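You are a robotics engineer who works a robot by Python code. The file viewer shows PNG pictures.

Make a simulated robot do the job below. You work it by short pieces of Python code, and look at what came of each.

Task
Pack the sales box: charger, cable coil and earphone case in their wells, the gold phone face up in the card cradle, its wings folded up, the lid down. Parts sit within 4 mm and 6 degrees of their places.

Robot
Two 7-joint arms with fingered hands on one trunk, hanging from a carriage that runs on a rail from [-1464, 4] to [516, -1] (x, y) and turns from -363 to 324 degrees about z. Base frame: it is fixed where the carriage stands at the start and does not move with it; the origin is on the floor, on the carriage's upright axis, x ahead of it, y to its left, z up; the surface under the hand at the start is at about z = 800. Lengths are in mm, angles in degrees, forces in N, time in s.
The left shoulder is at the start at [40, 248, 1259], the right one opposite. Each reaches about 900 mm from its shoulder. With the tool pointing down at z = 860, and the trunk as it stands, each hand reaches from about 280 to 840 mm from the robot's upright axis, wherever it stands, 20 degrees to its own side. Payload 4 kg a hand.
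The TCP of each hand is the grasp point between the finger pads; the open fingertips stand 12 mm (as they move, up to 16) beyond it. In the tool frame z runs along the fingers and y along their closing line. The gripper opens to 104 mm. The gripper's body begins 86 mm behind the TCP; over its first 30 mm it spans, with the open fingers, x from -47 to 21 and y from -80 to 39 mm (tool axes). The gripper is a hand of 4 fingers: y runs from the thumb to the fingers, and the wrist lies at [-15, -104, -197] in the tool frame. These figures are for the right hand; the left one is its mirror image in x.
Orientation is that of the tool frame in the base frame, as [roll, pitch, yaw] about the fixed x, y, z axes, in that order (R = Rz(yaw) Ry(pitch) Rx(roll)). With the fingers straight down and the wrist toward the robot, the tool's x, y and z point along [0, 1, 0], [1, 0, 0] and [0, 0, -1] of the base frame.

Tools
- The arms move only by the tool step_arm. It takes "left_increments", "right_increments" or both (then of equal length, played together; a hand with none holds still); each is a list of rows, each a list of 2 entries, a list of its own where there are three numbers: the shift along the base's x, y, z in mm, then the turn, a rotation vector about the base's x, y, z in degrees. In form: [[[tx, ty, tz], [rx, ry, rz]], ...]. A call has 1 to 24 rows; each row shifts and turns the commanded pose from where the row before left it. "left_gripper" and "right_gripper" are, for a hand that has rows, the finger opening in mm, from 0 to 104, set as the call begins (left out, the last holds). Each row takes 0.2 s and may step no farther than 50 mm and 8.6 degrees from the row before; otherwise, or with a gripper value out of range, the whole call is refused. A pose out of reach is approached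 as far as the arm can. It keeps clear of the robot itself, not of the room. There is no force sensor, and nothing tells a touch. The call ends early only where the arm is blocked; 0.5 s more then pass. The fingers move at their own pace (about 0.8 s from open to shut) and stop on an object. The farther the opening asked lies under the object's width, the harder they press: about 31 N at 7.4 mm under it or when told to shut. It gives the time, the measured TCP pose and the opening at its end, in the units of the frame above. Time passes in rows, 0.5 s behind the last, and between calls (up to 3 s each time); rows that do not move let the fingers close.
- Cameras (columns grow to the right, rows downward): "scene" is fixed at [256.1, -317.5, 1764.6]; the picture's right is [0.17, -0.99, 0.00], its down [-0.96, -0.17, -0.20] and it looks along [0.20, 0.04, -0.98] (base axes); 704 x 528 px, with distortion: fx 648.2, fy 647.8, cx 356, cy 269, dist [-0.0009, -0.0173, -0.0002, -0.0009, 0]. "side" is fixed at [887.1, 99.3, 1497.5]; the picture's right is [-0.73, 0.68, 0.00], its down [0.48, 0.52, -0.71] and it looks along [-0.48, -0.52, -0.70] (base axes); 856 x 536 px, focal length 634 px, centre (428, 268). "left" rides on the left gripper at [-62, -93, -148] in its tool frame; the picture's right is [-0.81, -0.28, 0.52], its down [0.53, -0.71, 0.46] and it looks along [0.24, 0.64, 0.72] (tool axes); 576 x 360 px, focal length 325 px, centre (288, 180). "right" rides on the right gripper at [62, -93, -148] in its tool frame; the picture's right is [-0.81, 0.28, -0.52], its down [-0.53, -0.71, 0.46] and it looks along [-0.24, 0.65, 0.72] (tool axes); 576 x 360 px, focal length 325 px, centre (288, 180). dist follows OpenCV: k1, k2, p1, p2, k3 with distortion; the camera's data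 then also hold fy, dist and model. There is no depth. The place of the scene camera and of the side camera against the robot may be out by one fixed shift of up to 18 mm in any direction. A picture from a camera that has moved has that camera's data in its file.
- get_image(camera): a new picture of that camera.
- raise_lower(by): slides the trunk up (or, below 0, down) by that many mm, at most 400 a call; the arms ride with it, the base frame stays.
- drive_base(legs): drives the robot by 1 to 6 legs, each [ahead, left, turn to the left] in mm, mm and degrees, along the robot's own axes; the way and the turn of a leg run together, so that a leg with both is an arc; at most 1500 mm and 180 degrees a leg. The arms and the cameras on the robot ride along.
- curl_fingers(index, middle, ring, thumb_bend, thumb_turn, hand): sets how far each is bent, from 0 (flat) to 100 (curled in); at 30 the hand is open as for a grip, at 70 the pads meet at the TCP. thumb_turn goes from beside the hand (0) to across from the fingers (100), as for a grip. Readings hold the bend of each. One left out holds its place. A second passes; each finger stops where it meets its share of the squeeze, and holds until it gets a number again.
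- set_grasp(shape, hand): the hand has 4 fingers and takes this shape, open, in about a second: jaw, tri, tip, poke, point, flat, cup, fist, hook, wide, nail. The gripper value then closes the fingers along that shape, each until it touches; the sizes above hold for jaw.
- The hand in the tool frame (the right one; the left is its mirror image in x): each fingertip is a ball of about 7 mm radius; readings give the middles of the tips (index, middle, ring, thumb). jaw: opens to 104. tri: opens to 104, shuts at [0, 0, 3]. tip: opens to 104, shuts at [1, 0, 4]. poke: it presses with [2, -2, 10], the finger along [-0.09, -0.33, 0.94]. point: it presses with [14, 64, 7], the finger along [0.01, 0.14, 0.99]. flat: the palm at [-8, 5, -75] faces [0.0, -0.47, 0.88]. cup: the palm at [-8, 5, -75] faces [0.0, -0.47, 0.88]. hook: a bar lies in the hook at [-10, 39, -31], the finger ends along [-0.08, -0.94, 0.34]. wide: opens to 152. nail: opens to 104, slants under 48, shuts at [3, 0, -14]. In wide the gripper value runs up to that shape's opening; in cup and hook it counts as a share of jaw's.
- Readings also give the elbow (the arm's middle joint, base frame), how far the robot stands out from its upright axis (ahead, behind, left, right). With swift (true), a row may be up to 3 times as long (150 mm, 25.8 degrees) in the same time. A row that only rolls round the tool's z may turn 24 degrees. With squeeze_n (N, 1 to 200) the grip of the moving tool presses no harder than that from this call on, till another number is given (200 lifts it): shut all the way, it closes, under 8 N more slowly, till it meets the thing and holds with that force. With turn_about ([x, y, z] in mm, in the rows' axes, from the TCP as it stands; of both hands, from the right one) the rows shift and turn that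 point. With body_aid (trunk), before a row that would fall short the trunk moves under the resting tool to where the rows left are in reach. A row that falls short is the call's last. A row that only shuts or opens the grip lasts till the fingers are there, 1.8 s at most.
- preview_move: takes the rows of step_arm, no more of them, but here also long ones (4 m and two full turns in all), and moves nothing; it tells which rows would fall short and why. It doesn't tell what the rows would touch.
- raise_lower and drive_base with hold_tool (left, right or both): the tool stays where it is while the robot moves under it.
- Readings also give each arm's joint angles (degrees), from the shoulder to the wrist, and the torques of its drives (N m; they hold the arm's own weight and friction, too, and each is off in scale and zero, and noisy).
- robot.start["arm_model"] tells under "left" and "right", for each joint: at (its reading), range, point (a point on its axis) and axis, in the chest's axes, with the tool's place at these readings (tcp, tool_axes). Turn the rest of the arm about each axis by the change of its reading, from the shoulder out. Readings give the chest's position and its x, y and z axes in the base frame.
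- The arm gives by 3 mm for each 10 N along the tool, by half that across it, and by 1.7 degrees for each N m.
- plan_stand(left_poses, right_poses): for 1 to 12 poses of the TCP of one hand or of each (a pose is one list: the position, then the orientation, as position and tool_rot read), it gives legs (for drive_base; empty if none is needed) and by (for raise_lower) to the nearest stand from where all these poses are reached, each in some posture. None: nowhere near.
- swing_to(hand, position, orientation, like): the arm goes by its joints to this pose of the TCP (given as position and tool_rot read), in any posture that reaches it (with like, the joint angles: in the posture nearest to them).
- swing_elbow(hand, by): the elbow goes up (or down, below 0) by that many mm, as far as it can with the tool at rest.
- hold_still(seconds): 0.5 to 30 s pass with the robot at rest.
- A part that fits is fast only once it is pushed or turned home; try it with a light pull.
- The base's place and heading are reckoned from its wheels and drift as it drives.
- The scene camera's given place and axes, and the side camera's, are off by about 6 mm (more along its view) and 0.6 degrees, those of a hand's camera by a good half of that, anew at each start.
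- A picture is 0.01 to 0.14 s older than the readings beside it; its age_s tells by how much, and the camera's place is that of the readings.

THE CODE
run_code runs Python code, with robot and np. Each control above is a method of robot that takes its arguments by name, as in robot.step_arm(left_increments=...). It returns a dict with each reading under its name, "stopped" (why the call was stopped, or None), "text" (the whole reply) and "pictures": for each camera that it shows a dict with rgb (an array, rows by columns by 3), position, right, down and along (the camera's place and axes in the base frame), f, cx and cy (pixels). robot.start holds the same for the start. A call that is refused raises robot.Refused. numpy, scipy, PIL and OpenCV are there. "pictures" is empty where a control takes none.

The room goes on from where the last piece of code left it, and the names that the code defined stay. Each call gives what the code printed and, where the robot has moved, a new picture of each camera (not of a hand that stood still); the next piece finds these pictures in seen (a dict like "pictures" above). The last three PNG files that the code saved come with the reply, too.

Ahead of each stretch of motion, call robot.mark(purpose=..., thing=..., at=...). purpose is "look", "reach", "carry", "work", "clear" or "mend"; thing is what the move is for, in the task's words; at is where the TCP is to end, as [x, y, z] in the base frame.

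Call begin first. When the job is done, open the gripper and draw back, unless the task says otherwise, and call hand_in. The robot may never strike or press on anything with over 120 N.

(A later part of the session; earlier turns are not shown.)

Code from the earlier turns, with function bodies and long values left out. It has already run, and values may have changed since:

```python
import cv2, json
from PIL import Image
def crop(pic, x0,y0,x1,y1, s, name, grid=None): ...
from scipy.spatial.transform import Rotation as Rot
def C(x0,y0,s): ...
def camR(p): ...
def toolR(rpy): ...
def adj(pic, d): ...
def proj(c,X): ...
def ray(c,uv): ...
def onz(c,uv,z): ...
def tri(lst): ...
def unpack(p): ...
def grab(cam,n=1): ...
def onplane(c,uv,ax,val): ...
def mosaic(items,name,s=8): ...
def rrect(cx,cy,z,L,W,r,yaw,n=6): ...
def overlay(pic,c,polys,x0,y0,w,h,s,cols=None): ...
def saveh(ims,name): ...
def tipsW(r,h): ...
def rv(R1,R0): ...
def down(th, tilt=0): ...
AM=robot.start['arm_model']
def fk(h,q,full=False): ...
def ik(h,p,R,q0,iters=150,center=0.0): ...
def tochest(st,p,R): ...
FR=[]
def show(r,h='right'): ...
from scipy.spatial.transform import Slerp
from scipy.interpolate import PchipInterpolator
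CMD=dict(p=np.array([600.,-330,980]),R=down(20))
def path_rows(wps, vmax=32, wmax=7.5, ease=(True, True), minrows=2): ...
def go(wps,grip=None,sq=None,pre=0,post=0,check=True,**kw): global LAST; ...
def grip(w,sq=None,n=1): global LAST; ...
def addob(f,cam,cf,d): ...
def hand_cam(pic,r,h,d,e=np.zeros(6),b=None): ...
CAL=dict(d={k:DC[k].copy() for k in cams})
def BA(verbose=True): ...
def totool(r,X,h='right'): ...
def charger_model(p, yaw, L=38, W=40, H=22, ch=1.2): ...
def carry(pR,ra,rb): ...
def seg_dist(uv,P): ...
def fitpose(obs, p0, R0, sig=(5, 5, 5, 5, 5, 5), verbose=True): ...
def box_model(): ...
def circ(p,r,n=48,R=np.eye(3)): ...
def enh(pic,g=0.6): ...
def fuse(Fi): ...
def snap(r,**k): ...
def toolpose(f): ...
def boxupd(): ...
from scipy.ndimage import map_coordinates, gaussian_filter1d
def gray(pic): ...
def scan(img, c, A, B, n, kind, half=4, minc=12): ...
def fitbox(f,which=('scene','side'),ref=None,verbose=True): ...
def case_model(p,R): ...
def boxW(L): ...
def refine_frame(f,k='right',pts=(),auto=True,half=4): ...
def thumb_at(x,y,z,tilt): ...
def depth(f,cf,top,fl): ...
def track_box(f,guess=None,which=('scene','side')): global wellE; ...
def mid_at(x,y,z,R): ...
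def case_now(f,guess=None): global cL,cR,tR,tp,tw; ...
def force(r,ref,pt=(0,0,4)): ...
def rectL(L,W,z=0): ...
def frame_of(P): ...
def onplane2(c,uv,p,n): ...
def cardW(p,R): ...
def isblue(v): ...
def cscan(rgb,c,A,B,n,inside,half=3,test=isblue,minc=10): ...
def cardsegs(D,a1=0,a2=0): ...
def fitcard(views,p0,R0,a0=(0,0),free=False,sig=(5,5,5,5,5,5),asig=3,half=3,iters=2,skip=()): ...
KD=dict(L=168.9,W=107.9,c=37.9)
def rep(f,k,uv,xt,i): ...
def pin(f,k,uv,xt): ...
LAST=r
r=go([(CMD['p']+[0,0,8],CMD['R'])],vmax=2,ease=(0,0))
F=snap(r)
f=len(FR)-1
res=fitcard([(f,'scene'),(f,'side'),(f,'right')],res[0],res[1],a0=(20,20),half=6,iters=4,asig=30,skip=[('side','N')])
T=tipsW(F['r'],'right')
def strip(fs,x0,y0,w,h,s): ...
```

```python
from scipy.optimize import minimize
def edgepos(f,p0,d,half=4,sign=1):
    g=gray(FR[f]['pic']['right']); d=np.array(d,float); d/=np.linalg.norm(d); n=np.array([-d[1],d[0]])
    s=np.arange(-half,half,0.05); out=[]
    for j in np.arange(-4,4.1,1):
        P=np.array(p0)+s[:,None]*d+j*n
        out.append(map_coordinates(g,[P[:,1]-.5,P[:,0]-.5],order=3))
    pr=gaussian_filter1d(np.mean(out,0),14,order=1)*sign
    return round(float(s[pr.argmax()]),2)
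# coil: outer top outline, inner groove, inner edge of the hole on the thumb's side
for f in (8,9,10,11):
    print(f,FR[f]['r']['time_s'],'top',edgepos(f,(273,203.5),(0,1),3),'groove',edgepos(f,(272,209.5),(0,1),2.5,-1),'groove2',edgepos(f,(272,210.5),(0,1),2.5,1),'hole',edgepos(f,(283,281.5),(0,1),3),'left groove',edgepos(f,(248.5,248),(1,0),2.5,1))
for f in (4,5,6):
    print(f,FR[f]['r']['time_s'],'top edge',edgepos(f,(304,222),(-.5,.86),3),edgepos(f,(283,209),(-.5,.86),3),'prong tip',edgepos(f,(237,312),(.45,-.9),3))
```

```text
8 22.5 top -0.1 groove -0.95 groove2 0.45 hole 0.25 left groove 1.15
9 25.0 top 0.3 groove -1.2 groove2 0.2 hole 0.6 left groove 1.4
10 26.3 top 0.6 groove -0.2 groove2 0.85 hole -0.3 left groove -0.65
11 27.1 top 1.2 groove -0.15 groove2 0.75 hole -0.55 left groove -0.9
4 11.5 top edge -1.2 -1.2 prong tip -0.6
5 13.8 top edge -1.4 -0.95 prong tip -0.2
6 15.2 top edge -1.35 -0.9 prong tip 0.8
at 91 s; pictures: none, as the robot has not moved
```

```python
print(AM['left']['range'],AM['right']['range'])
chest=np.array([91.0,0.3,1259.5])
qL=np.array(LAST['left_joint angles']); qR=np.array(LAST['right_joint angles'])
print(fk('left',qL)[0]+chest, fk('right',qR)[0]+chest)
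def side(a,up=True,pitch=0):
    z=np.array([np.cos(np.radians(a)),np.sin(np.radians(a)),0]); y=np.array([0,0,-1. if up else 1.]); x=np.cross(y,z)
    R=np.c_[x,y,z]; lat=np.cross([0,0,1.],z)
    return Rot.from_rotvec(np.radians(pitch)*lat).as_matrix()@R
rng=np.random.default_rng(0); rg=np.array(AM['left']['range'])
for up in (True,False):
  for a in (-90,-70,-50):
    for P in ([415,-122,811],[551,-149,847]):
        best=[]
        for t in range(14):
            q0=qL if t==0 else rg[:,0]+rng.random(7)*(rg[:,1]-rg[:,0])
            q,e,m=ik('left',np.array(P)-chest,side(a,up),q0,center=0.15)
            if e<1: best.append((round(m),q.round(0).tolist(),(fk('left',q,True)[2][3]+chest).round(0).tolist()))
        best.sort(reverse=True); u=[]
        for b in best:
            if not any(np.abs(np.array(b[1])-np.array(c[1])).max()<25 for c in u): u.append(b)
        print(up,a,P,u[:3])
```

```text
[[-66.0, 170.0], [-23.0, 147.0], [-147.0, 147.0], [2.0, 144.0], [-164.0, 164.0], [-115.0, 115.0], [-172.0, 172.0]] [[-66.0, 170.0], [-23.0, 147.0], [-147.0, 147.0], [2.0, 144.0], [-164.0, 164.0], [-115.0, 115.0], [-172.0, 172.0]]
[ 549.1  -37.9 1048.2] [ 360.2 -263.4  820.4]
True -90 [415, -122, 811] [(41, [23.0, 31.0, -73.0, 103.0, -117.0, 35.0, -41.0], [256.0, 388.0, 993.0]), (39, [-2.0, 16.0, -43.0, 103.0, 54.0, -56.0, 121.0], [145.0, 318.0, 941.0])]
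True -90 [551, -149, 847] [(44, [45.0, 21.0, -80.0, 83.0, -91.0, 35.0, -52.0], [358.0, 338.0, 1043.0]), (34, [23.0, 11.0, -48.0, 83.0, 67.0, -57.0, 122.0], [277.0, 287.0, 971.0]), (6, [88.0, 5.0, -141.0, 83.0, -124.0, -17.0, 30.0], [455.0, 258.0, 1223.0])]
True -70 [415, -122, 811] [(27, [-21.0, 4.0, -33.0, 109.0, 30.0, -50.0, 128.0], [40.0, 252.0, 947.0]), (13, [-6.0, 20.0, -50.0, 109.0, -151.0, 40.0, -28.0], [116.0, 335.0, 946.0]), (0, [59.0, 25.0, -120.0, 109.0, 164.0, 30.0, 78.0], [384.0, 362.0, 1088.0])]
True -70 [551, -149, 847] [(28, [27.0, 20.0, -65.0, 94.0, -136.0, 37.0, -15.0], [287.0, 331.0, 986.0]), (26, [73.0, 17.0, -121.0, 94.0, -1.0, -15.0, -100.0], [430.0, 319.0, 1152.0]), (22, [3.0, -1.0, -33.0, 94.0, 36.0, -56.0, 134.0], [174.0, 224.0, 937.0])]
True -50 [415, -122, 811] [(13, [-36.0, -10.0, -31.0, 110.0, 9.0, -38.0, 136.0], [-32.0, 175.0, 987.0]), (2, [15.0, 26.0, -82.0, 110.0, 162.0, 44.0, 48.0], [212.0, 363.0, 965.0])]
True -50 [551, -149, 847] [(42, [53.0, 19.0, -101.0, 98.0, 0.0, -40.0, -112.0], [380.0, 325.0, 1064.0]), (8, [-11.0, -15.0, -28.0, 98.0, 9.0, -48.0, 145.0], [96.0, 149.0, 951.0])]
False -90 [415, -122, 811] [(28, [19.0, 5.0, -65.0, 43.0, -8.0, 87.0, 32.0], [249.0, 247.0, 956.0]), (12, [6.0, -11.0, -13.0, 43.0, 119.0, -98.0, -133.0], [194.0, 178.0, 948.0]), (10, [34.0, 6.0, -104.0, 43.0, -149.0, -90.0, -162.0], [307.0, 253.0, 985.0])]
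False -90 [551, -149, 847] []
False -70 [415, -122, 811] [(32, [9.0, 9.0, -62.0, 56.0, 1.0, 76.0, 14.0], [195.0, 273.0, 941.0]), (9, [-8.0, -14.0, -10.0, 56.0, 123.0, -88.0, -142.0], [120.0, 166.0, 945.0])]
False -70 [551, -149, 847] [(20, [27.0, -3.0, -62.0, 32.0, 6.0, 80.0, 23.0], [291.0, 202.0, 980.0]), (6, [38.0, -2.0, -98.0, 32.0, -136.0, -84.0, -166.0], [326.0, 209.0, 1001.0]), (2, [18.0, -21.0, 6.0, 32.0, 113.0, -89.0, -142.0], [254.0, 136.0, 979.0])]
False -50 [415, -122, 811] [(34, [10.0, 11.0, -77.0, 61.0, 30.0, 76.0, -15.0], [194.0, 280.0, 941.0]), (17, [26.0, 10.0, -106.0, 61.0, -122.0, -86.0, 155.0], [265.0, 278.0, 964.0])]
False -50 [551, -149, 847] [(23, [18.0, -0.0, -61.0, 47.0, 19.0, 70.0, 0.0], [247.0, 219.0, 956.0])]
at 91 s; pictures: none, as the robot has not moved
```

```python
kp,kR=res[0].copy(),res[1].copy()
yw=8.15; ax=np.array([np.cos(np.radians(yw)),np.sin(np.radians(yw)),0]); ay=np.array([-ax[1],ax[0],0])
pc=kp+26*ax; pc[2]=821.3
H0=yw+150
for hd,P in ((H0,pc),(110,[408,-238,821]),(60,[415.5,-222.5,821])):
    q,e,m=ik('right',np.array(P)-chest,down(hd,-.5),qR,center=0.1); print(hd,q.round(0),round(e,2),round(m))
wps=[(CMD['p']+[3,0,11],down(103)),(np.array([385,-258,836.]),down(135,-.3)),(pc+[0,0,11],down(H0,-.5)),(pc,down(H0,-.5))]
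rows,P,R=path_rows(wps,vmax=12,wmax=8); print(len(rows)); print(robot.preview_move(right_increments=rows)['text'])
LP=np.mean([FR[i]['r']['left_position'] for i in range(8,len(FR))],0); LRt=np.mean([np.array(FR[i]['r']['left_tool_rot'])%360 for i in range(8,len(FR))],0); print(LP,[FR[i]['r']['left_tool_rot'] for i in (8,20,30,40,47)])
```

```text
158.15 [  42.   60.  -71.  108.   95.  -89. -115.] 0.0 26
110 [ 16.  67. -47. 115.  95. -65. -82.] 0.0 29
60 [  9.  78. -52. 128.  60. -30. -13.] 0.0 16
11
every row is in reach
right fingertips at the last pose, as now bent (base frame): [[355.0, -243.0, 816.0], [355.0, -224.0, 818.0], [361.0, -210.0, 822.0], [446.0, -273.0, 816.0]]
[ 548.3  -39.  1048.7] [[179.9, 0.0, 90.0], [179.9, 0.0, 90.0], [179.9, 0.0, 90.0], [179.9, 0.0, 90.0], [179.9, 0.0, 90.0]]
at 91 s; pictures: scene, side
```

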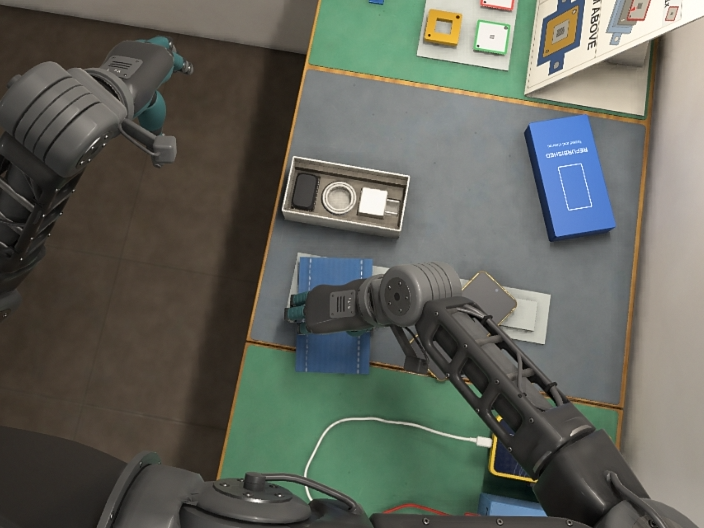

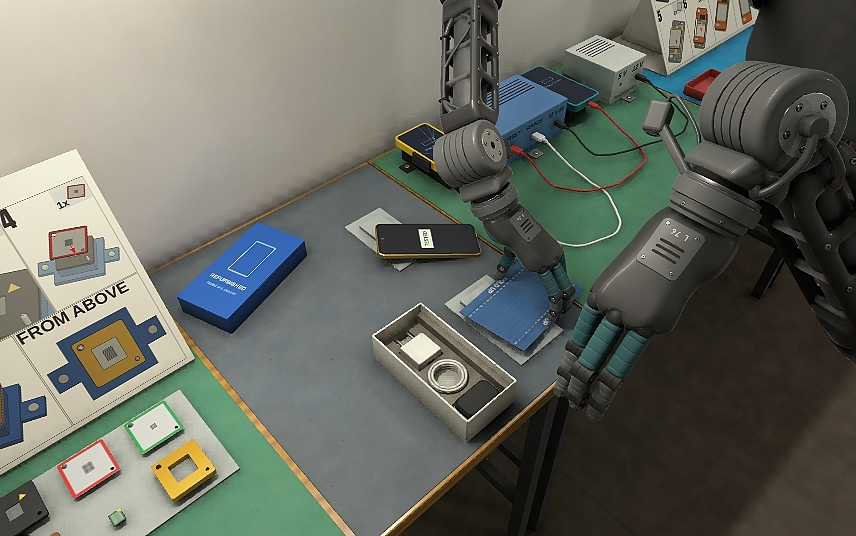

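```python
H0=yw+156
robot.mark(purpose='mend',thing='card cradle',at=pc.round(1).tolist())
wps=[(CMD['p']+[3,0,11],down(103)),(np.array([385,-258,836.]),down(138,-.3)),(pc+[0,0,11],down(H0,-.5)),(pc,down(H0,-.5))]
r=go(wps,grip=91,vmax=12,wmax=8)
F=snap(r); f=len(FR)-1
res=fitcard([(f,'scene'),(f,'side'),(f,'right')],np.array([kp[0],kp[1],811.5]),toolR([0,0,yw]),half=5,iters=4,asig=10)
T=tipsW(F['r'],'right'); print(T); print((T-res[0])@res[1]); print(F['r']['right_position'])
Image.fromarray(overlay(enh(F['pic']['side']),CAL['cam'](f,'side'),[np.array(s)@res[1].T+res[0] for s in cardsegs(KD).values()],440,235,170,140,7)).save('b.png')
```

```text
rows 12 cmd [ 401.2 -254.6  821.3] err [0.8 0.  1.6] [0.12, 0.07, 0.05]
t 93.7 stopped None pos [402.0, -254.6, 822.9] rot [179.4, 0.1, -105.8] open 91.9 bend [35.0, 35.0, 35.0, 34.0, 98.0]
  tips [[6.1, 52.3, 4.0], [-10.9, 53.0, 3.6], [-26.6, 52.7, 0.3], [-0.9, -53.5, 3.0]] q [28.8, 54.4, -55.1, 107.8, 87.1, -100.6, -118.1] elb [244.4, -496.0, 1085.5] chest [91.7, 0.2, 1260.8] [87.9, 0.6, -0.2]
  tq [10.37, 6.68, 5.7, 3.42, 0.15, -0.11, -0.01]
frame 48
card [375.35, -259.88, 810.94] [-0.0, -0.5, 8.04] wings [2.9, 2.6] {'L': 168.9, 'W': 107.9, 'c': 37.9} sd [0.16, 0.06, 0.21, 0.35, 0.13, 0.06, 2.08, 1.49, 5.0, 5.0, 5.0]
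   [('scene', 'e1', 12, 0.4), ('scene', 'e2', 23, 0.2), ('scene', 'F', 2, -1.1), ('scene', 'N', 18, -0.5), ('scene', 'c1', 4, 0.3), ('scene', 'c2', 34, -0.2), ('side', 'e1', 12, -0.1), ('side', 'e2', 8, 0.2), ('side', 'F', 12, 1.1), ('side', 'N', 2, 2.8), ('side', 'c1', 8, 0.3), ('side', 'c2', 7, -0.2), ('right', 'e1', 5, -0.2), ('right', 'e2', 29, 0.0), ('right', 'N', 17, 0.1), ('right', 'c1', 9, -1.0), ('right', 'c2', 37, -0.1)]
[[ 349.5 -246.7  819.1]
 [ 353.5 -230.2  819.5]
 [ 358.1 -215.2  822.8]
 [ 453.2 -269.   818.9]]
[[-23.7  16.6   8.4]
 [-17.4  32.5   8.7]
 [-10.7  46.7  11.9]
 [ 75.9 -19.9   7.3]]
[ 401.5 -255.2  822.5]
at 94 s; pictures: scene, right, side, b.png
```

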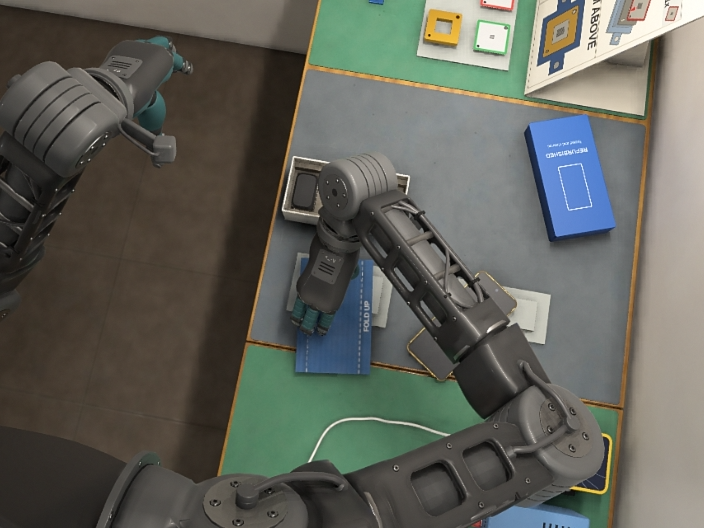

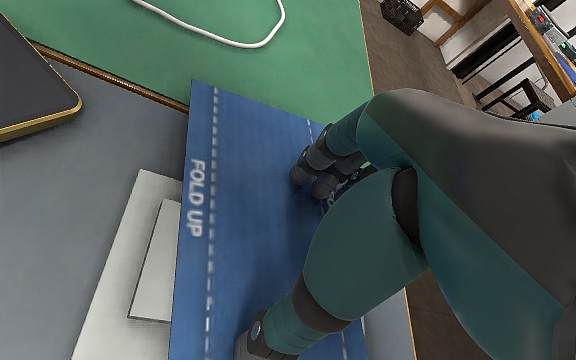

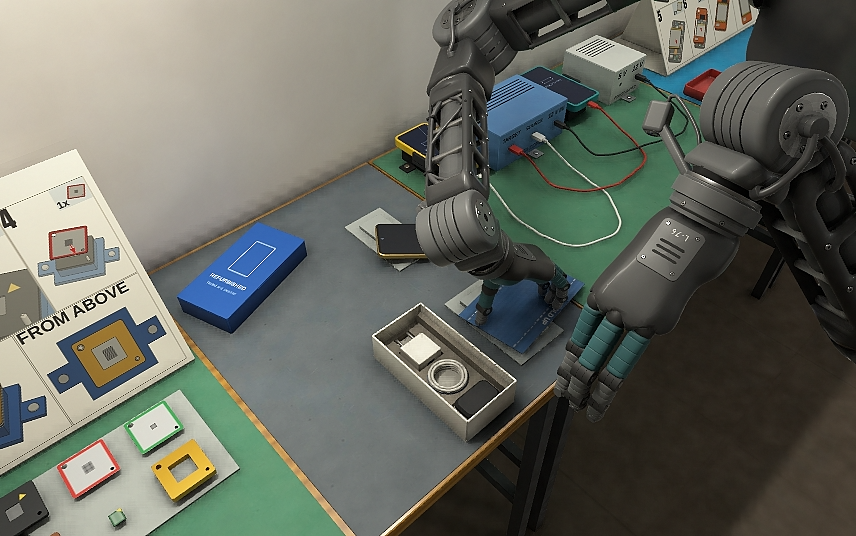

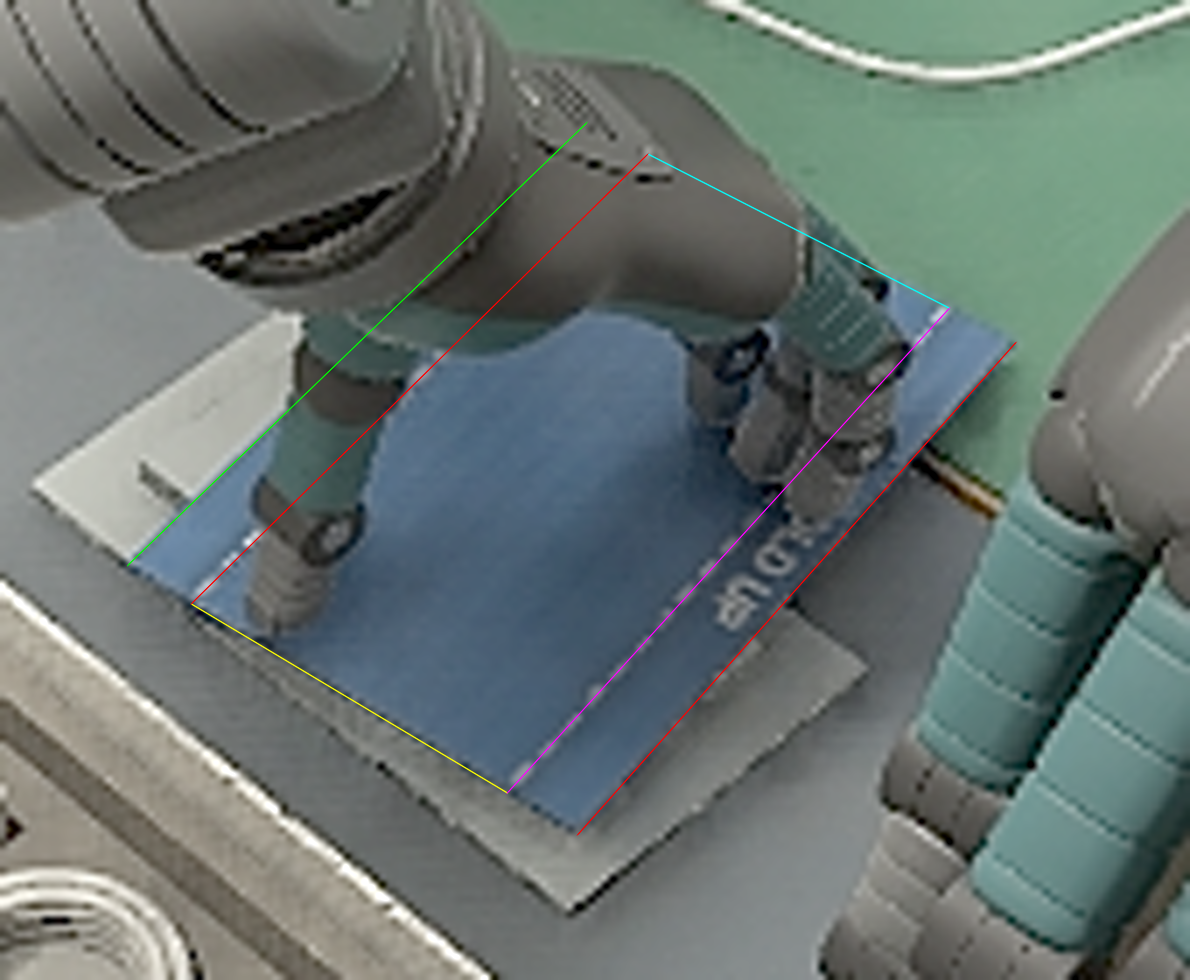

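```python
kp,kR=res[0].copy(),res[1].copy()
ref=LAST['right_joint torques']
p0=CMD['p'].copy(); p0[2]=818.6
p1=np.array([415.5+1.0,-222.5,818.6])
robot.mark(purpose='carry',thing='card cradle',at=p1.round(1).tolist())
r=go([(p0,down(H0,0)),(p0+[9,4,0],down(H0-28,0))],vmax=3,wmax=7)
F=snap(r); f=len(FR)-1
g=carry((kp,kR),FR[48]['r'],F['r']); g=(np.array([g[0][0],g[0][1],811.]),toolR([0,0,8.04-28])); print(g[0])
res=fitcard([(f,'scene'),(f,'side'),(f,'right')],*g,half=6,iters=4,asig=10)
T=tipsW(F['r'],'right'); print(T); print((T-res[0])@res[1]); print(F['r']['right_position'])
Image.fromarray(overlay(enh(F['pic']['side']),CAL['cam'](f,'side'),[np.array(s)@g[1].T+g[0] for s in cardsegs(KD).values()],440,235,170,140,7)).save('b.png')
```

```text
rows 7 cmd [ 410.2 -250.6  818.6] err [ 0.1 -1.8  3.6] [0.41, 0.58, 0.45]
t 95.5 stopped None pos [410.3, -252.4, 822.2] rot [179.3, -0.1, -133.4] open 90.5 bend [35.0, 34.0, 35.0, 35.0, 98.0]
  tips [[6.1, 52.3, 4.0], [-10.2, 53.9, 4.5], [-26.6, 52.7, 0.3], [-0.9, -53.5, 3.0]] q [22.3, 59.1, -48.2, 108.4, 93.1, -86.3, -101.1] elb [217.7, -514.0, 1096.8] chest [91.6, 0.0, 1260.8] [87.9, 0.5, -0.2]
  tq [8.14, 8.79, 5.43, 2.6, -0.83, 0.8, -0.05]
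frame 49
[ 384.6 -243.4  811. ]
card [381.2, -249.35, 812.02] [0.21, 0.01, -14.42] wings [0.2, 2.3] {'L': 168.9, 'W': 107.9, 'c': 37.9} sd [0.13, 0.07, 0.15, 0.23, 0.13, 0.06, 1.6, 1.39, 5.0, 5.0, 5.0]
   [('scene', 'e1', 10, 0.8), ('scene', 'e2', 22, 0.4), ('scene', 'F', 2, -0.2), ('scene', 'N', 18, -0.4), ('scene', 'c1', 7, 0.4), ('scene', 'c2', 38, 0.4), ('side', 'e1', 13, -0.0), ('side', 'e2', 9, -0.2), ('side', 'F', 14, 0.2), ('side', 'N', 17, 0.8), ('side', 'c1', 20, -0.4), ('side', 'c2', 17, -0.0), ('right', 'e1', 6, -0.5), ('right', 'e2', 28, -0.4), ('right', 'N', 17, -0.5), ('right', 'c1', 15, -0.6), ('right', 'c2', 37, -0.2)]
[[ 367.8 -219.8  819.4]
 [ 377.9 -206.9  818.8]
 [ 390.  -195.8  823. ]
 [ 449.5 -287.5  818.9]]
[[-20.3  25.3   7.2]
 [-13.8  40.3   6.7]
 [ -4.8  54.1  10.7]
 [ 75.6 -19.9   7. ]]
[ 410.  -251.4  822.7]
at 95 s; pictures: scene, right, side, b.png
```

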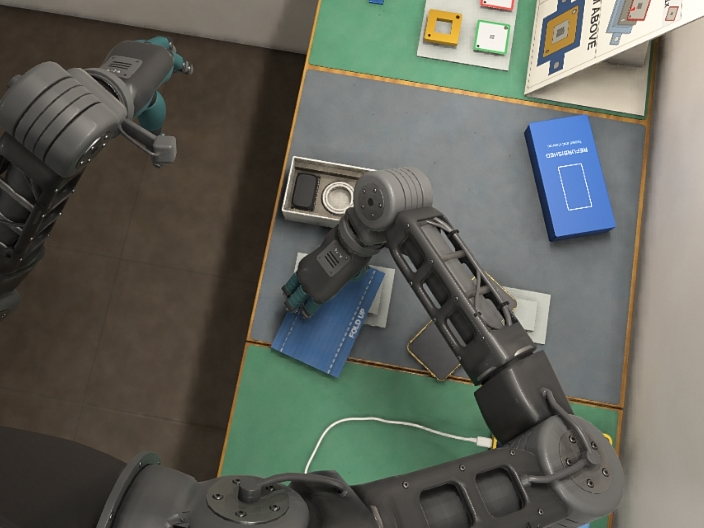

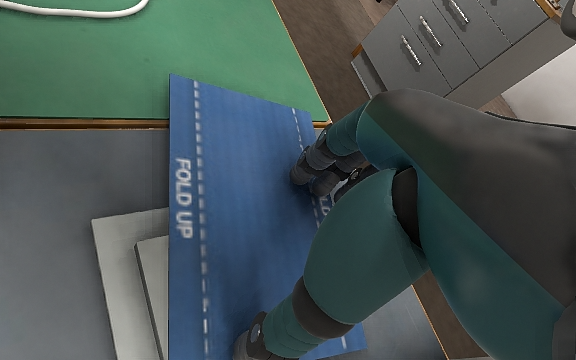

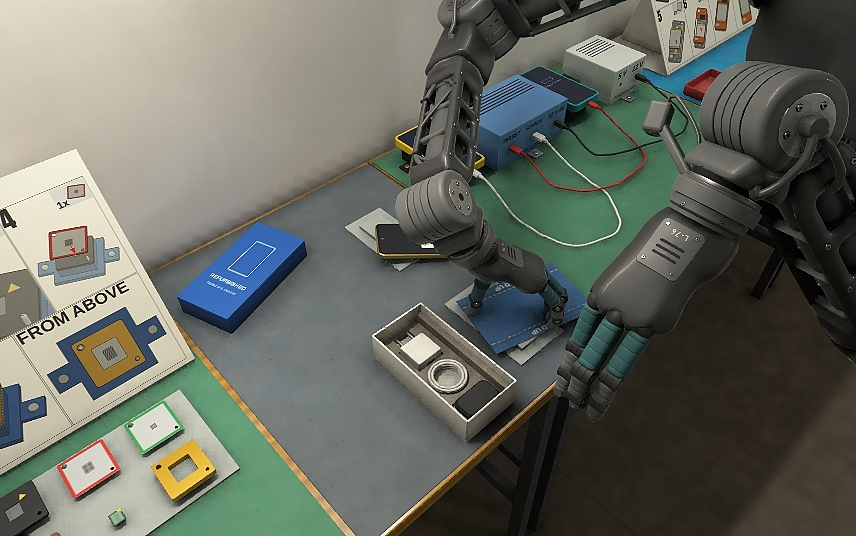

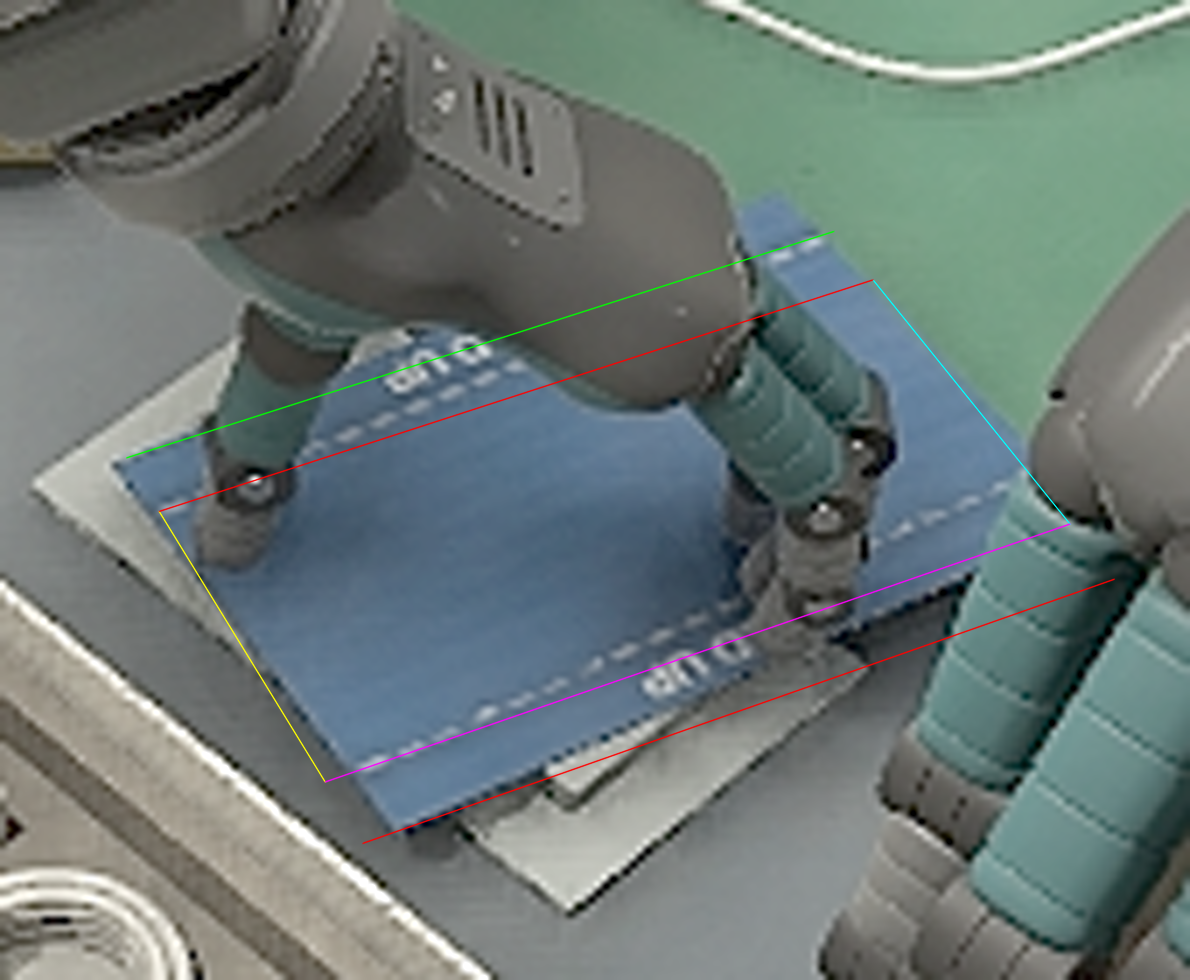

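```python
CMDL=dict(p=np.array([548.3,-39.0,1048.7]),R=toolR([179.9,0,90.0]))
def hand_rows(cm,wps,n=None,vmax=32,wmax=7.5,ease=(1,1),minrows=2):
    Ps=[cm['p']]+[np.array(w[0],float) for w in wps]; Rs=[cm['R']]+[w[1] for w in wps]
    d=[max(np.linalg.norm(Ps[i+1]-Ps[i])/vmax,np.linalg.norm(rv(Rs[i+1],Rs[i]))/wmax,1e-3) for i in range(len(wps))]
    s=np.r_[0,np.cumsum(d)]; fp=PchipInterpolator(s,np.array(Ps)); sl=Slerp(s,Rot.from_matrix(np.array(Rs)))
    n=max(minrows,int(np.ceil(s[-1]+0.8*ease[0]+0.8*ease[1])),n or 0)
    while True:
        w=np.ones(n)
        if n>=3:
            if ease[0]: w[0]*=0.5
            if ease[1]: w[-1]*=0.35
            if ease[1] and n>=5: w[-2]*=0.75
        t=np.clip(np.r_[0,np.cumsum(w)]/w.sum()*s[-1],0,s[-1]); P=fp(t); R=sl(t).as_matrix()
        rows=[[list(map(float,P[i+1]-P[i])),list(map(float,rv(R[i+1],R[i])))] for i in range(n)]
        if max(np.linalg.norm(x[0]) for x in rows)<49 and max(np.linalg.norm(x[1]) for x in rows)<8.5: return rows,P,R
        n+=1
Z0=[[0,0,0],[0,0,0]]
def go2(right=None,left=None,kr={},kl={},dry=False,delay=(0,0),post=0,**a):
    global LAST
    H={}
    if right: H['right']=hand_rows(CMD,right,**kr)
    if left: H['left']=hand_rows(CMDL,left,**kl)
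    dl=dict(right=delay[0],left=delay[1]); n=max(len(v[0])+dl[k] for k,v in H.items())+post
    inc={k+'_increments':([Z0]*dl[k]+v[0]+[Z0]*n)[:n] for k,v in H.items()}
    t=robot.preview_move(**inc)['text']
    if dry or t.count('every row is in reach')<1 or 'short' in t:
        print(n,'rows; PREVIEW',t)
        if not dry: raise RuntimeError('not in reach')
        return
    r=robot.step_arm(**inc,**a); LAST=r
    if r['stopped']: print('STOPPED',r['text']); raise RuntimeError('stopped')
    for k,v in H.items():
        cm=CMD if k=='right' else CMDL; cm['p']=v[1][-1]; cm['R']=v[2][-1]
        print(k,'rows',n,'cmd',cm['p'],'err',np.array(r[k+'_position'])-cm['p'],rv(toolR(r[k+'_tool_rot']),cm['R']).round(2).tolist()); show(r,k)
    return r
kp,kR=res[0].copy(),res[1].copy()
loc=(np.array(FR[49]['r']['right_position'])-kp)@toolR([0,0,-14.42]); print(loc)
dh=-90+14.42-1.5
pe=np.array([408,-197.,0])+toolR([0,0,-90])@loc; pe[2]=819.3; print(pe)
H1=H0-28
wR=[((CMD['p']+pe)/2+[2,-2,0.3],down(H1+dh/2,0.3)),(pe,down(H1+dh,0.3))]
RL=side(-90); mid=Slerp([0,1],Rot.from_matrix(np.array([CMDL['R'],RL])))(0.5).as_matrix()
wL=[(np.array([478,-25,925.]),mid),(np.array([408,-50,818.]),RL)]
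go2(wR,wL,kr=dict(n=17),kl=dict(wmax=8),dry=True)
```

```text
[28.4  5.2 10.6]
[ 413.2 -225.4  819.3]
17 rows; PREVIEW left hand would fall short: row 3, 4, 5, 6, 7, 8, 9, 10, 11, 12, 13, 14, 15, 16, 17 (row 3: the arm would meet the robot's body; short by 17.0 mm and 7.0 degrees; another posture of the arm reaches the last pose; with body_aid the robot looks for a place from which the rows are in reach)
left fingertips at the last pose, as now bent (base frame): [[413.0, -53.0, 760.0], [396.0, -54.0, 759.0], [379.0, -50.0, 758.0], [408.0, -51.0, 877.0]]
right fingertips at the last pose, as now bent (base frame): [[435.0, -178.0, 816.0], [451.0, -185.0, 816.0], [464.0, -194.0, 820.0], [386.0, -271.0, 817.0]]
at 95 s; pictures: scene, side
```

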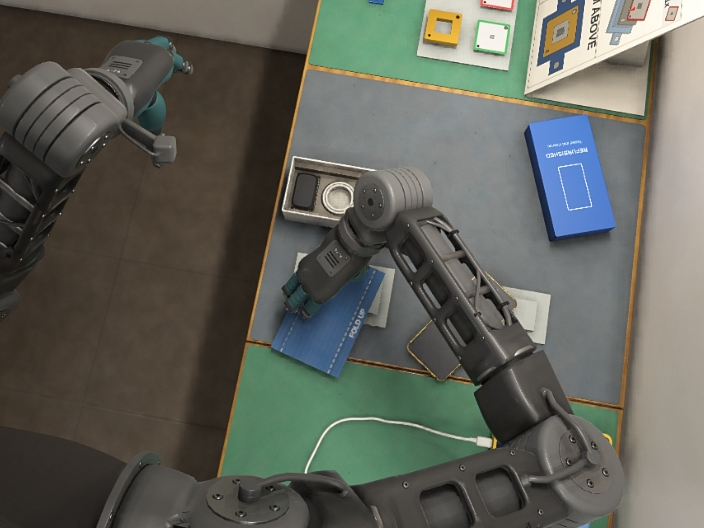

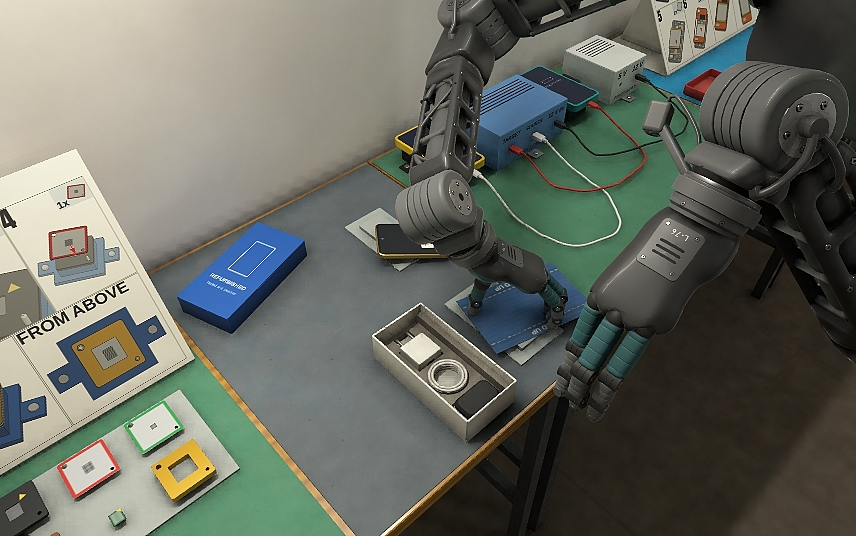

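```python
sl=Slerp([0,1],Rot.from_matrix(np.array([CMDL['R'],RL])))
cands={'a':[(np.array([530,0,930.]),sl(.2).as_matrix()),(np.array([470,-10,850.]),sl(.6).as_matrix()),(np.array([408,-50,818.]),RL)],
 'b':[(np.array([530,-20,950.]),down(-40)),(np.array([470,-20,860.]),down(-80,45)),(np.array([408,-50,818.]),RL)],
 'c':[(np.array([520,-20,930.]),sl(.25).as_matrix()),(np.array([408,-50,818.]),RL)]}
print(np.abs(down(-90,90)-RL).max(), np.abs(down(-90,-90)-RL).max(), np.abs(down(90,90)-RL).max(), np.abs(down(90,-90)-RL).max())
cands['d']=[(np.array([520,-30,940.]),down(35,15)),(np.array([460,-30,860.]),down(70,50)),(np.array([408,-50,818.]),RL)]
for k,w in cands.items():
    rows=hand_rows(CMDL,w,wmax=8)[0]
    if len(rows)<=24: print(k,len(rows),robot.preview_move(left_increments=rows)['text'][:330])
    else: print(k,len(rows))
```

```text
2.0 2.0 3.4450928483976665e-16 2.0
a 18 every row is in reach
left fingertips at the last pose, as now bent (base frame): [[413.0, -52.0, 760.0], [396.0, -53.0, 759.0], [379.0, -49.0, 758.0], [407.0, -51.0, 877.0]]
b 36
c 17 every row is in reach
left fingertips at the last pose, as now bent (base frame): [[413.0, -53.0, 760.0], [396.0, -54.0, 759.0], [379.0, -50.0, 758.0], [407.0, -51.0, 877.0]]
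d 19 left hand would fall short: row 3, 4, 5, 6, 7, 8, 9, 10, 11, 12 (row 3: the arm would meet the robot's body; short by 24.0 mm and 7.0 degrees; another posture of the arm reaches the last pose; with body_aid the robot looks for a place from which the rows are in reach)
left fingertips at the last pose, as now bent (base frame): [
at 95 s; pictures: scene, side
```

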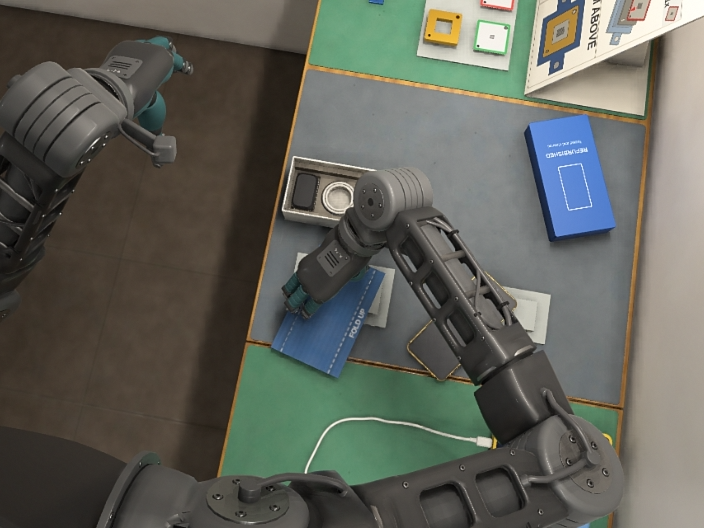

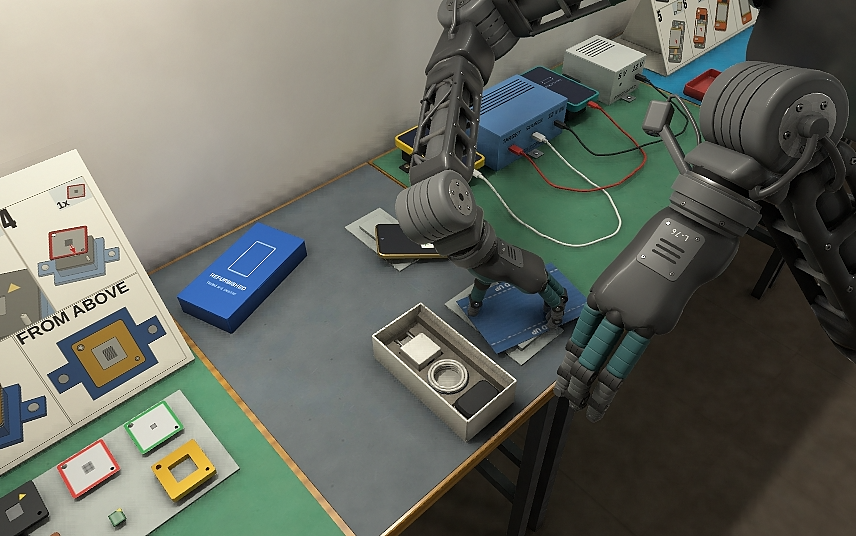

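```python
rows=hand_rows(CMDL,cands['c'],wmax=8)[0]+[[[0,-72,-7],[0,0,0]],[[0,0,55],[0,0,0]],[[143,-27,0],[0,0,0]],[[0,0,-20],[0,0,0]],[[0,60,0],[0,0,0]]]
t=robot.preview_move(left_increments=rows)['text']; print(t[:300])
assert 'every row is in reach' in t
robot.mark(purpose='carry',thing='card cradle',at=pe.round(1).tolist())
r=go2(wR,cands['c'],kr=dict(n=17),kl=dict(wmax=8))
r=robot.set_grasp(shape='tri',hand='left'); LAST=r; show(r,'left')
F=snap(r); f=len(FR)-1
g=(np.array([408,-197,811.5]),toolR([0,0,-90]))
res=fitcard([(f,'scene'),(f,'side'),(f,'right')],*g,half=7,iters=4,asig=10)
T=tipsW(F['r'],'right'); print(T); print((T-res[0])@res[1])
Image.fromarray(overlay(F['pic']['left'],CAL['cam'](f,'left'),[np.array(s)@res[1].T+res[0] for s in cardsegs(KD).values()],0,0,576,360,2)).save('a.png')
Image.fromarray(overlay(enh(F['pic']['right']),CAL['cam'](f,'right'),[np.array(s)@res[1].T+res[0] for s in cardsegs(KD).values()],0,0,576,360,2)).save('b.png')
```

```text
every row is in reach
left fingertips at the last pose, as now bent (base frame): [[556.0, -92.0, 788.0], [539.0, -93.0, 787.0], [522.0, -89.0, 786.0], [550.0, -90.0, 905.0]]
right rows 17 cmd [ 413.2 -225.4  819.3] err [0.5 0.5 3.1] [0.21, -0.24, 0.13]
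t 99.5 stopped None pos [413.7, -224.9, 822.4] rot [180.0, 0.1, 149.2] open 88.2 bend [36.0, 35.0, 35.0, 37.0, 98.0]
  tips [[6.1, 52.3, 4.0], [-11.3, 53.4, 4.5], [-26.6, 52.7, 0.3], [-0.9, -53.5, 3.0]] q [-1.8, 75.9, -39.6, 128.5, 60.3, -33.1, -14.6] elb [148.2, -558.5, 1160.1] chest [90.3, 0.9, 1258.2] [87.9, 0.6, -0.2]
  tq [5.46, 9.66, 5.13, 4.16, -0.1, 0.39, 0.06]
left rows 17 cmd [408. -50. 818.] err [-0.4  0.9  0.2] [0.0, 0.0, 0.2]
t 99.5 stopped None pos [407.6, -49.1, 818.2] rot [-90.0, 0.0, -179.8] open 103.8 bend [30.0, 30.0, 30.0, 30.0, 97.0]
  tips [[-6.1, 58.2, 3.1], [11.7, 58.8, 4.1], [28.1, 59.5, 0.4], [-0.8, -59.1, 2.1]] q [-14.4, 12.4, -24.6, 110.1, 54.1, -69.8, 108.7] elb [76.8, 304.9, 941.6] chest [90.3, 0.9, 1258.2] [87.9, 0.6, -0.2]
  tq [3.52, -1.26, -0.07, 8.68, 0.72, 0.2, -0.14]
t 100.4 stopped None pos [407.6, -49.3, 818.2] rot [-90.0, 0.0, 180.0] open 101.9 bend [31.0, 30.0, 93.0, 30.0, 97.0]
  tips [[-8.4, 57.7, 2.5], [8.3, 59.0, 3.9], [25.3, -8.3, -50.8], [-0.8, -59.1, 2.1]] q [-14.4, 12.4, -24.6, 110.1, 54.1, -69.8, 108.7] elb [76.8, 304.9, 941.6] chest [90.3, 0.8, 1258.3] [87.9, 0.5, -0.2]
  tq [4.03, -0.78, 0.11, 8.44, 0.85, 0.18, -0.11]
frame 50
card [392.83, -197.56, 811.71] [0.7, 0.14, -78.87] wings [-1.2, -21.7] {'L': 168.9, 'W': 107.9, 'c': 37.9} sd [0.11, 0.1, 0.15, 0.14, 0.27, 0.13, 1.59, 3.82, 5.0, 5.0, 5.0]
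   [('scene', 'e1', 2, 0.8), ('scene', 'e2', 20, 1.0), ('scene', 'N', 18, 0.0), ('scene', 'c1', 7, -17.5), ('scene', 'c2', 25, 0.5), ('side', 'e1', 15, -0.1), ('side', 'e2', 3, -4.6), ('side', 'F', 13, 0.2), ('side', 'N', 18, -0.0), ('side', 'c1', 21, -17.7), ('side', 'c2', 12, -0.1), ('right', 'e1', 3, -1.2), ('right', 'e2', 8, -0.7), ('right', 'F', 3, -0.0), ('right', 'N', 17, -0.2), ('right', 'c1', 22, -14.5), ('right', 'c2', 10, 0.1)]
[[ 436.1 -177.4  817.9]
 [ 451.6 -185.4  817.4]
 [ 464.4 -193.9  821.6]
 [ 387.8 -271.8  818.8]]
[[-11.4  46.4   5.6]
 [ -0.6  60.1   5. ]
 [ 10.2  71.1   9.1]
 [ 71.9 -19.1   7.5]]
at 100 s; pictures: scene, right, left, side, a.png, b.png
```

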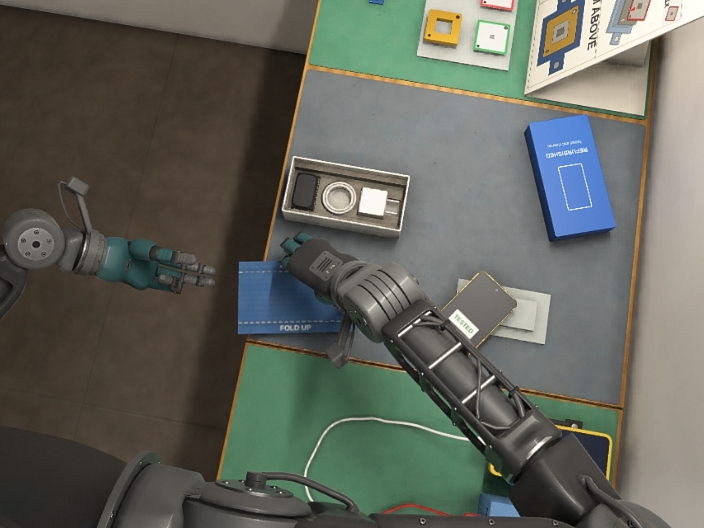

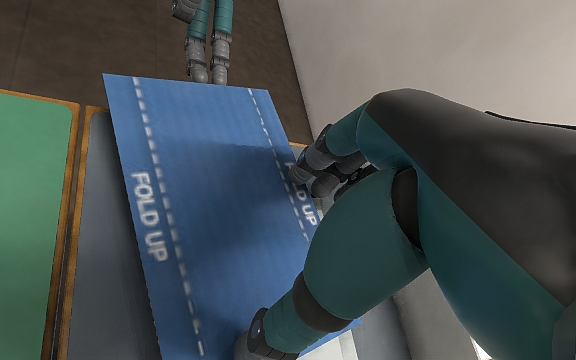

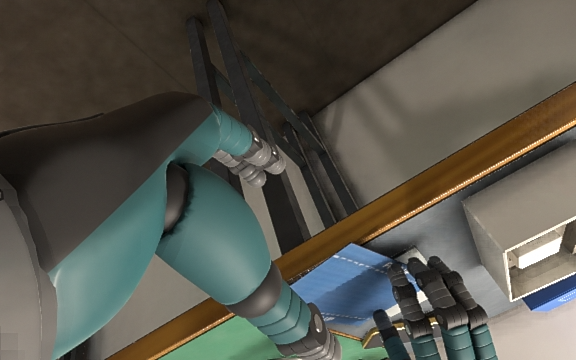

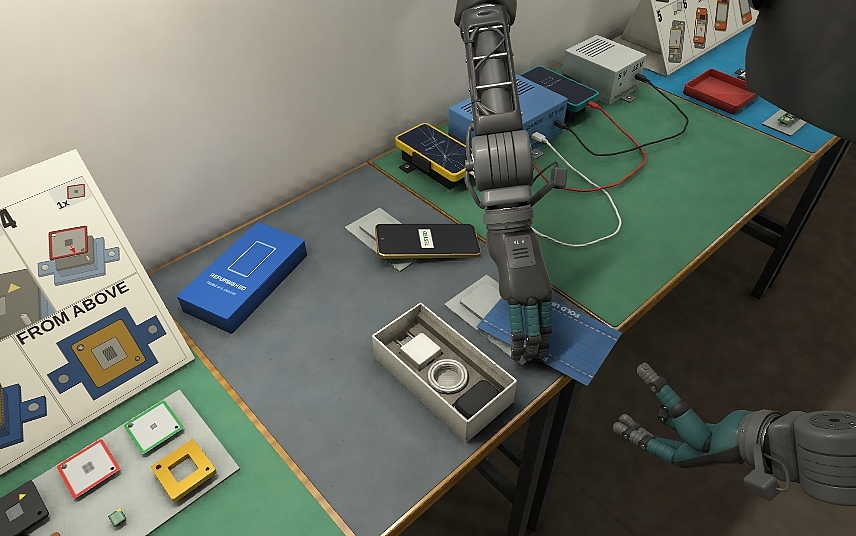

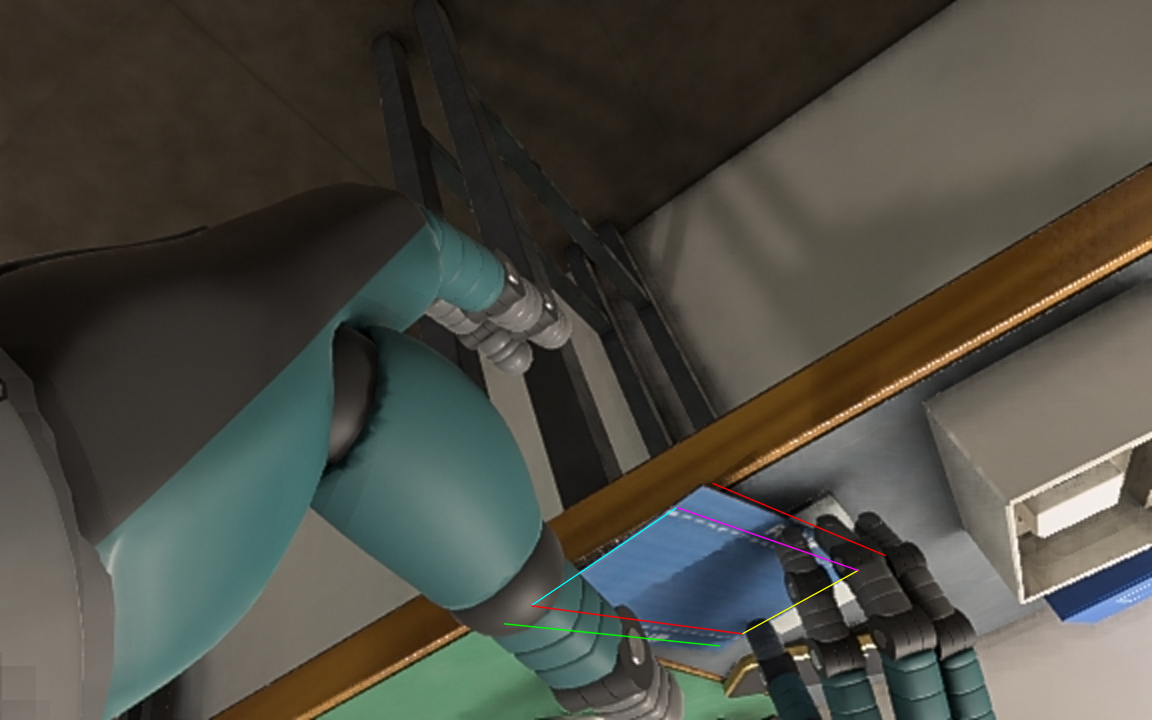

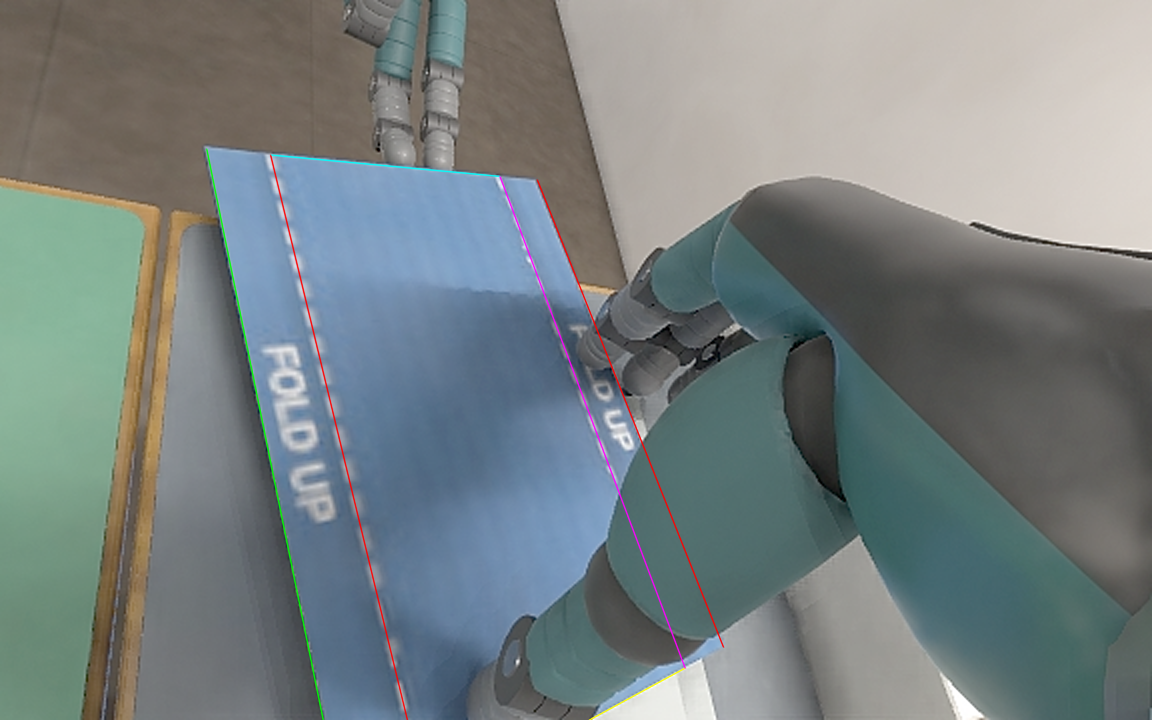

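```python
res=fitcard([(50,'scene'),(50,'side'),(50,'right')],res[0],res[1],half=4,iters=3,asig=4)
kp,kR=res[0].copy(),res[1].copy(); yk=Rot.from_matrix(kR).as_euler('xyz',degrees=True)[2]
pp=kp+kR@[-84.5+11-3.5,0,-1.0]; print(pp,yk,kp+kR@[-84.5,0,0])
RLp=side(yk)
robot.mark(purpose='reach',thing='card cradle',at=pp.round(1).tolist())
r=go2(left=[(pp-kR[:,0]*28+[1,0,1],side(yk-2)),(pp,RLp)],kl=dict(vmax=20),left_gripper=22,squeeze_n=15)
F=snap(r); f=len(FR)-1
T=tipsW(F['r'],'left'); print(T); print((T-kp)@kR)
saveh([overlay(enh(F['pic']['side']),CAL['cam'](f,'side'),[t[None] for t in T],540,310,130,120,6),overlay(enh(F['pic']['right']),CAL['cam'](f,'right'),[t[None] for t in T],90,0,200,140,5)],'a.png')
```

```text
card [392.61, -197.59, 811.7] [0.52, 0.04, -78.72] wings [-1.1, 2.5] {'L': 168.9, 'W': 107.9, 'c': 37.9} sd [0.06, 0.09, 0.13, 0.12, 0.19, 0.06, 1.02, 1.37, 5.0, 5.0, 5.0]
   [('scene', 'e1', 11, 0.4), ('scene', 'e2', 21, 0.4), ('scene', 'N', 18, -0.0), ('scene', 'c1', 7, 0.4), ('scene', 'c2', 30, 0.2), ('side', 'e1', 20, -0.4), ('side', 'e2', 6, 2.1), ('side', 'F', 12, 0.2), ('side', 'N', 18, 0.2), ('side', 'c1', 21, -0.6), ('side', 'c2', 21, -0.4), ('right', 'e1', 11, -0.3), ('right', 'e2', 26, -0.0), ('right', 'F', 4, 0.2), ('right', 'N', 18, -0.5), ('right', 'c1', 29, -0.2), ('right', 'c2', 34, 0.1)]
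[ 377.6 -122.1  810.7] -78.72480596844326 [ 376.1 -114.7  811.8]
left rows 6 cmd [ 377.6 -122.1  810.7] err [-1.1  0.8 -0. ] [-0.08, -0.12, 0.02]
t 102.9 stopped None pos [376.5, -121.3, 810.7] rot [-89.9, 0.1, -168.7] open 20.9 bend [61.0, 62.0, 95.0, 62.0, 100.0]
  tips [[-8.3, 17.9, 4.8], [8.8, 17.5, 3.8], [25.3, -6.9, -54.9], [-0.5, -18.9, 3.1]] q [-18.0, 11.8, -38.3, 111.2, 37.9, -51.4, 126.3] elb [54.7, 295.8, 946.5] chest [90.3, 0.7, 1258.3] [87.9, 0.5, -0.2]
  tq [1.82, -2.04, -0.95, 8.68, 0.53, 0.34, -0.11]
frame 51
[[ 385.6 -124.4  792.8]
 [ 368.7 -126.8  793.2]
 [ 340.9  -72.4  817.5]
 [ 377.6 -124.2  829.6]]
[[ -73.1    7.3  -19. ]
 [ -74.1   -9.8  -18.5]
 [-132.9  -26.2    5.9]
 [ -74.9   -0.2   17.9]]
at 103 s; pictures: scene, left, side, a.png
```

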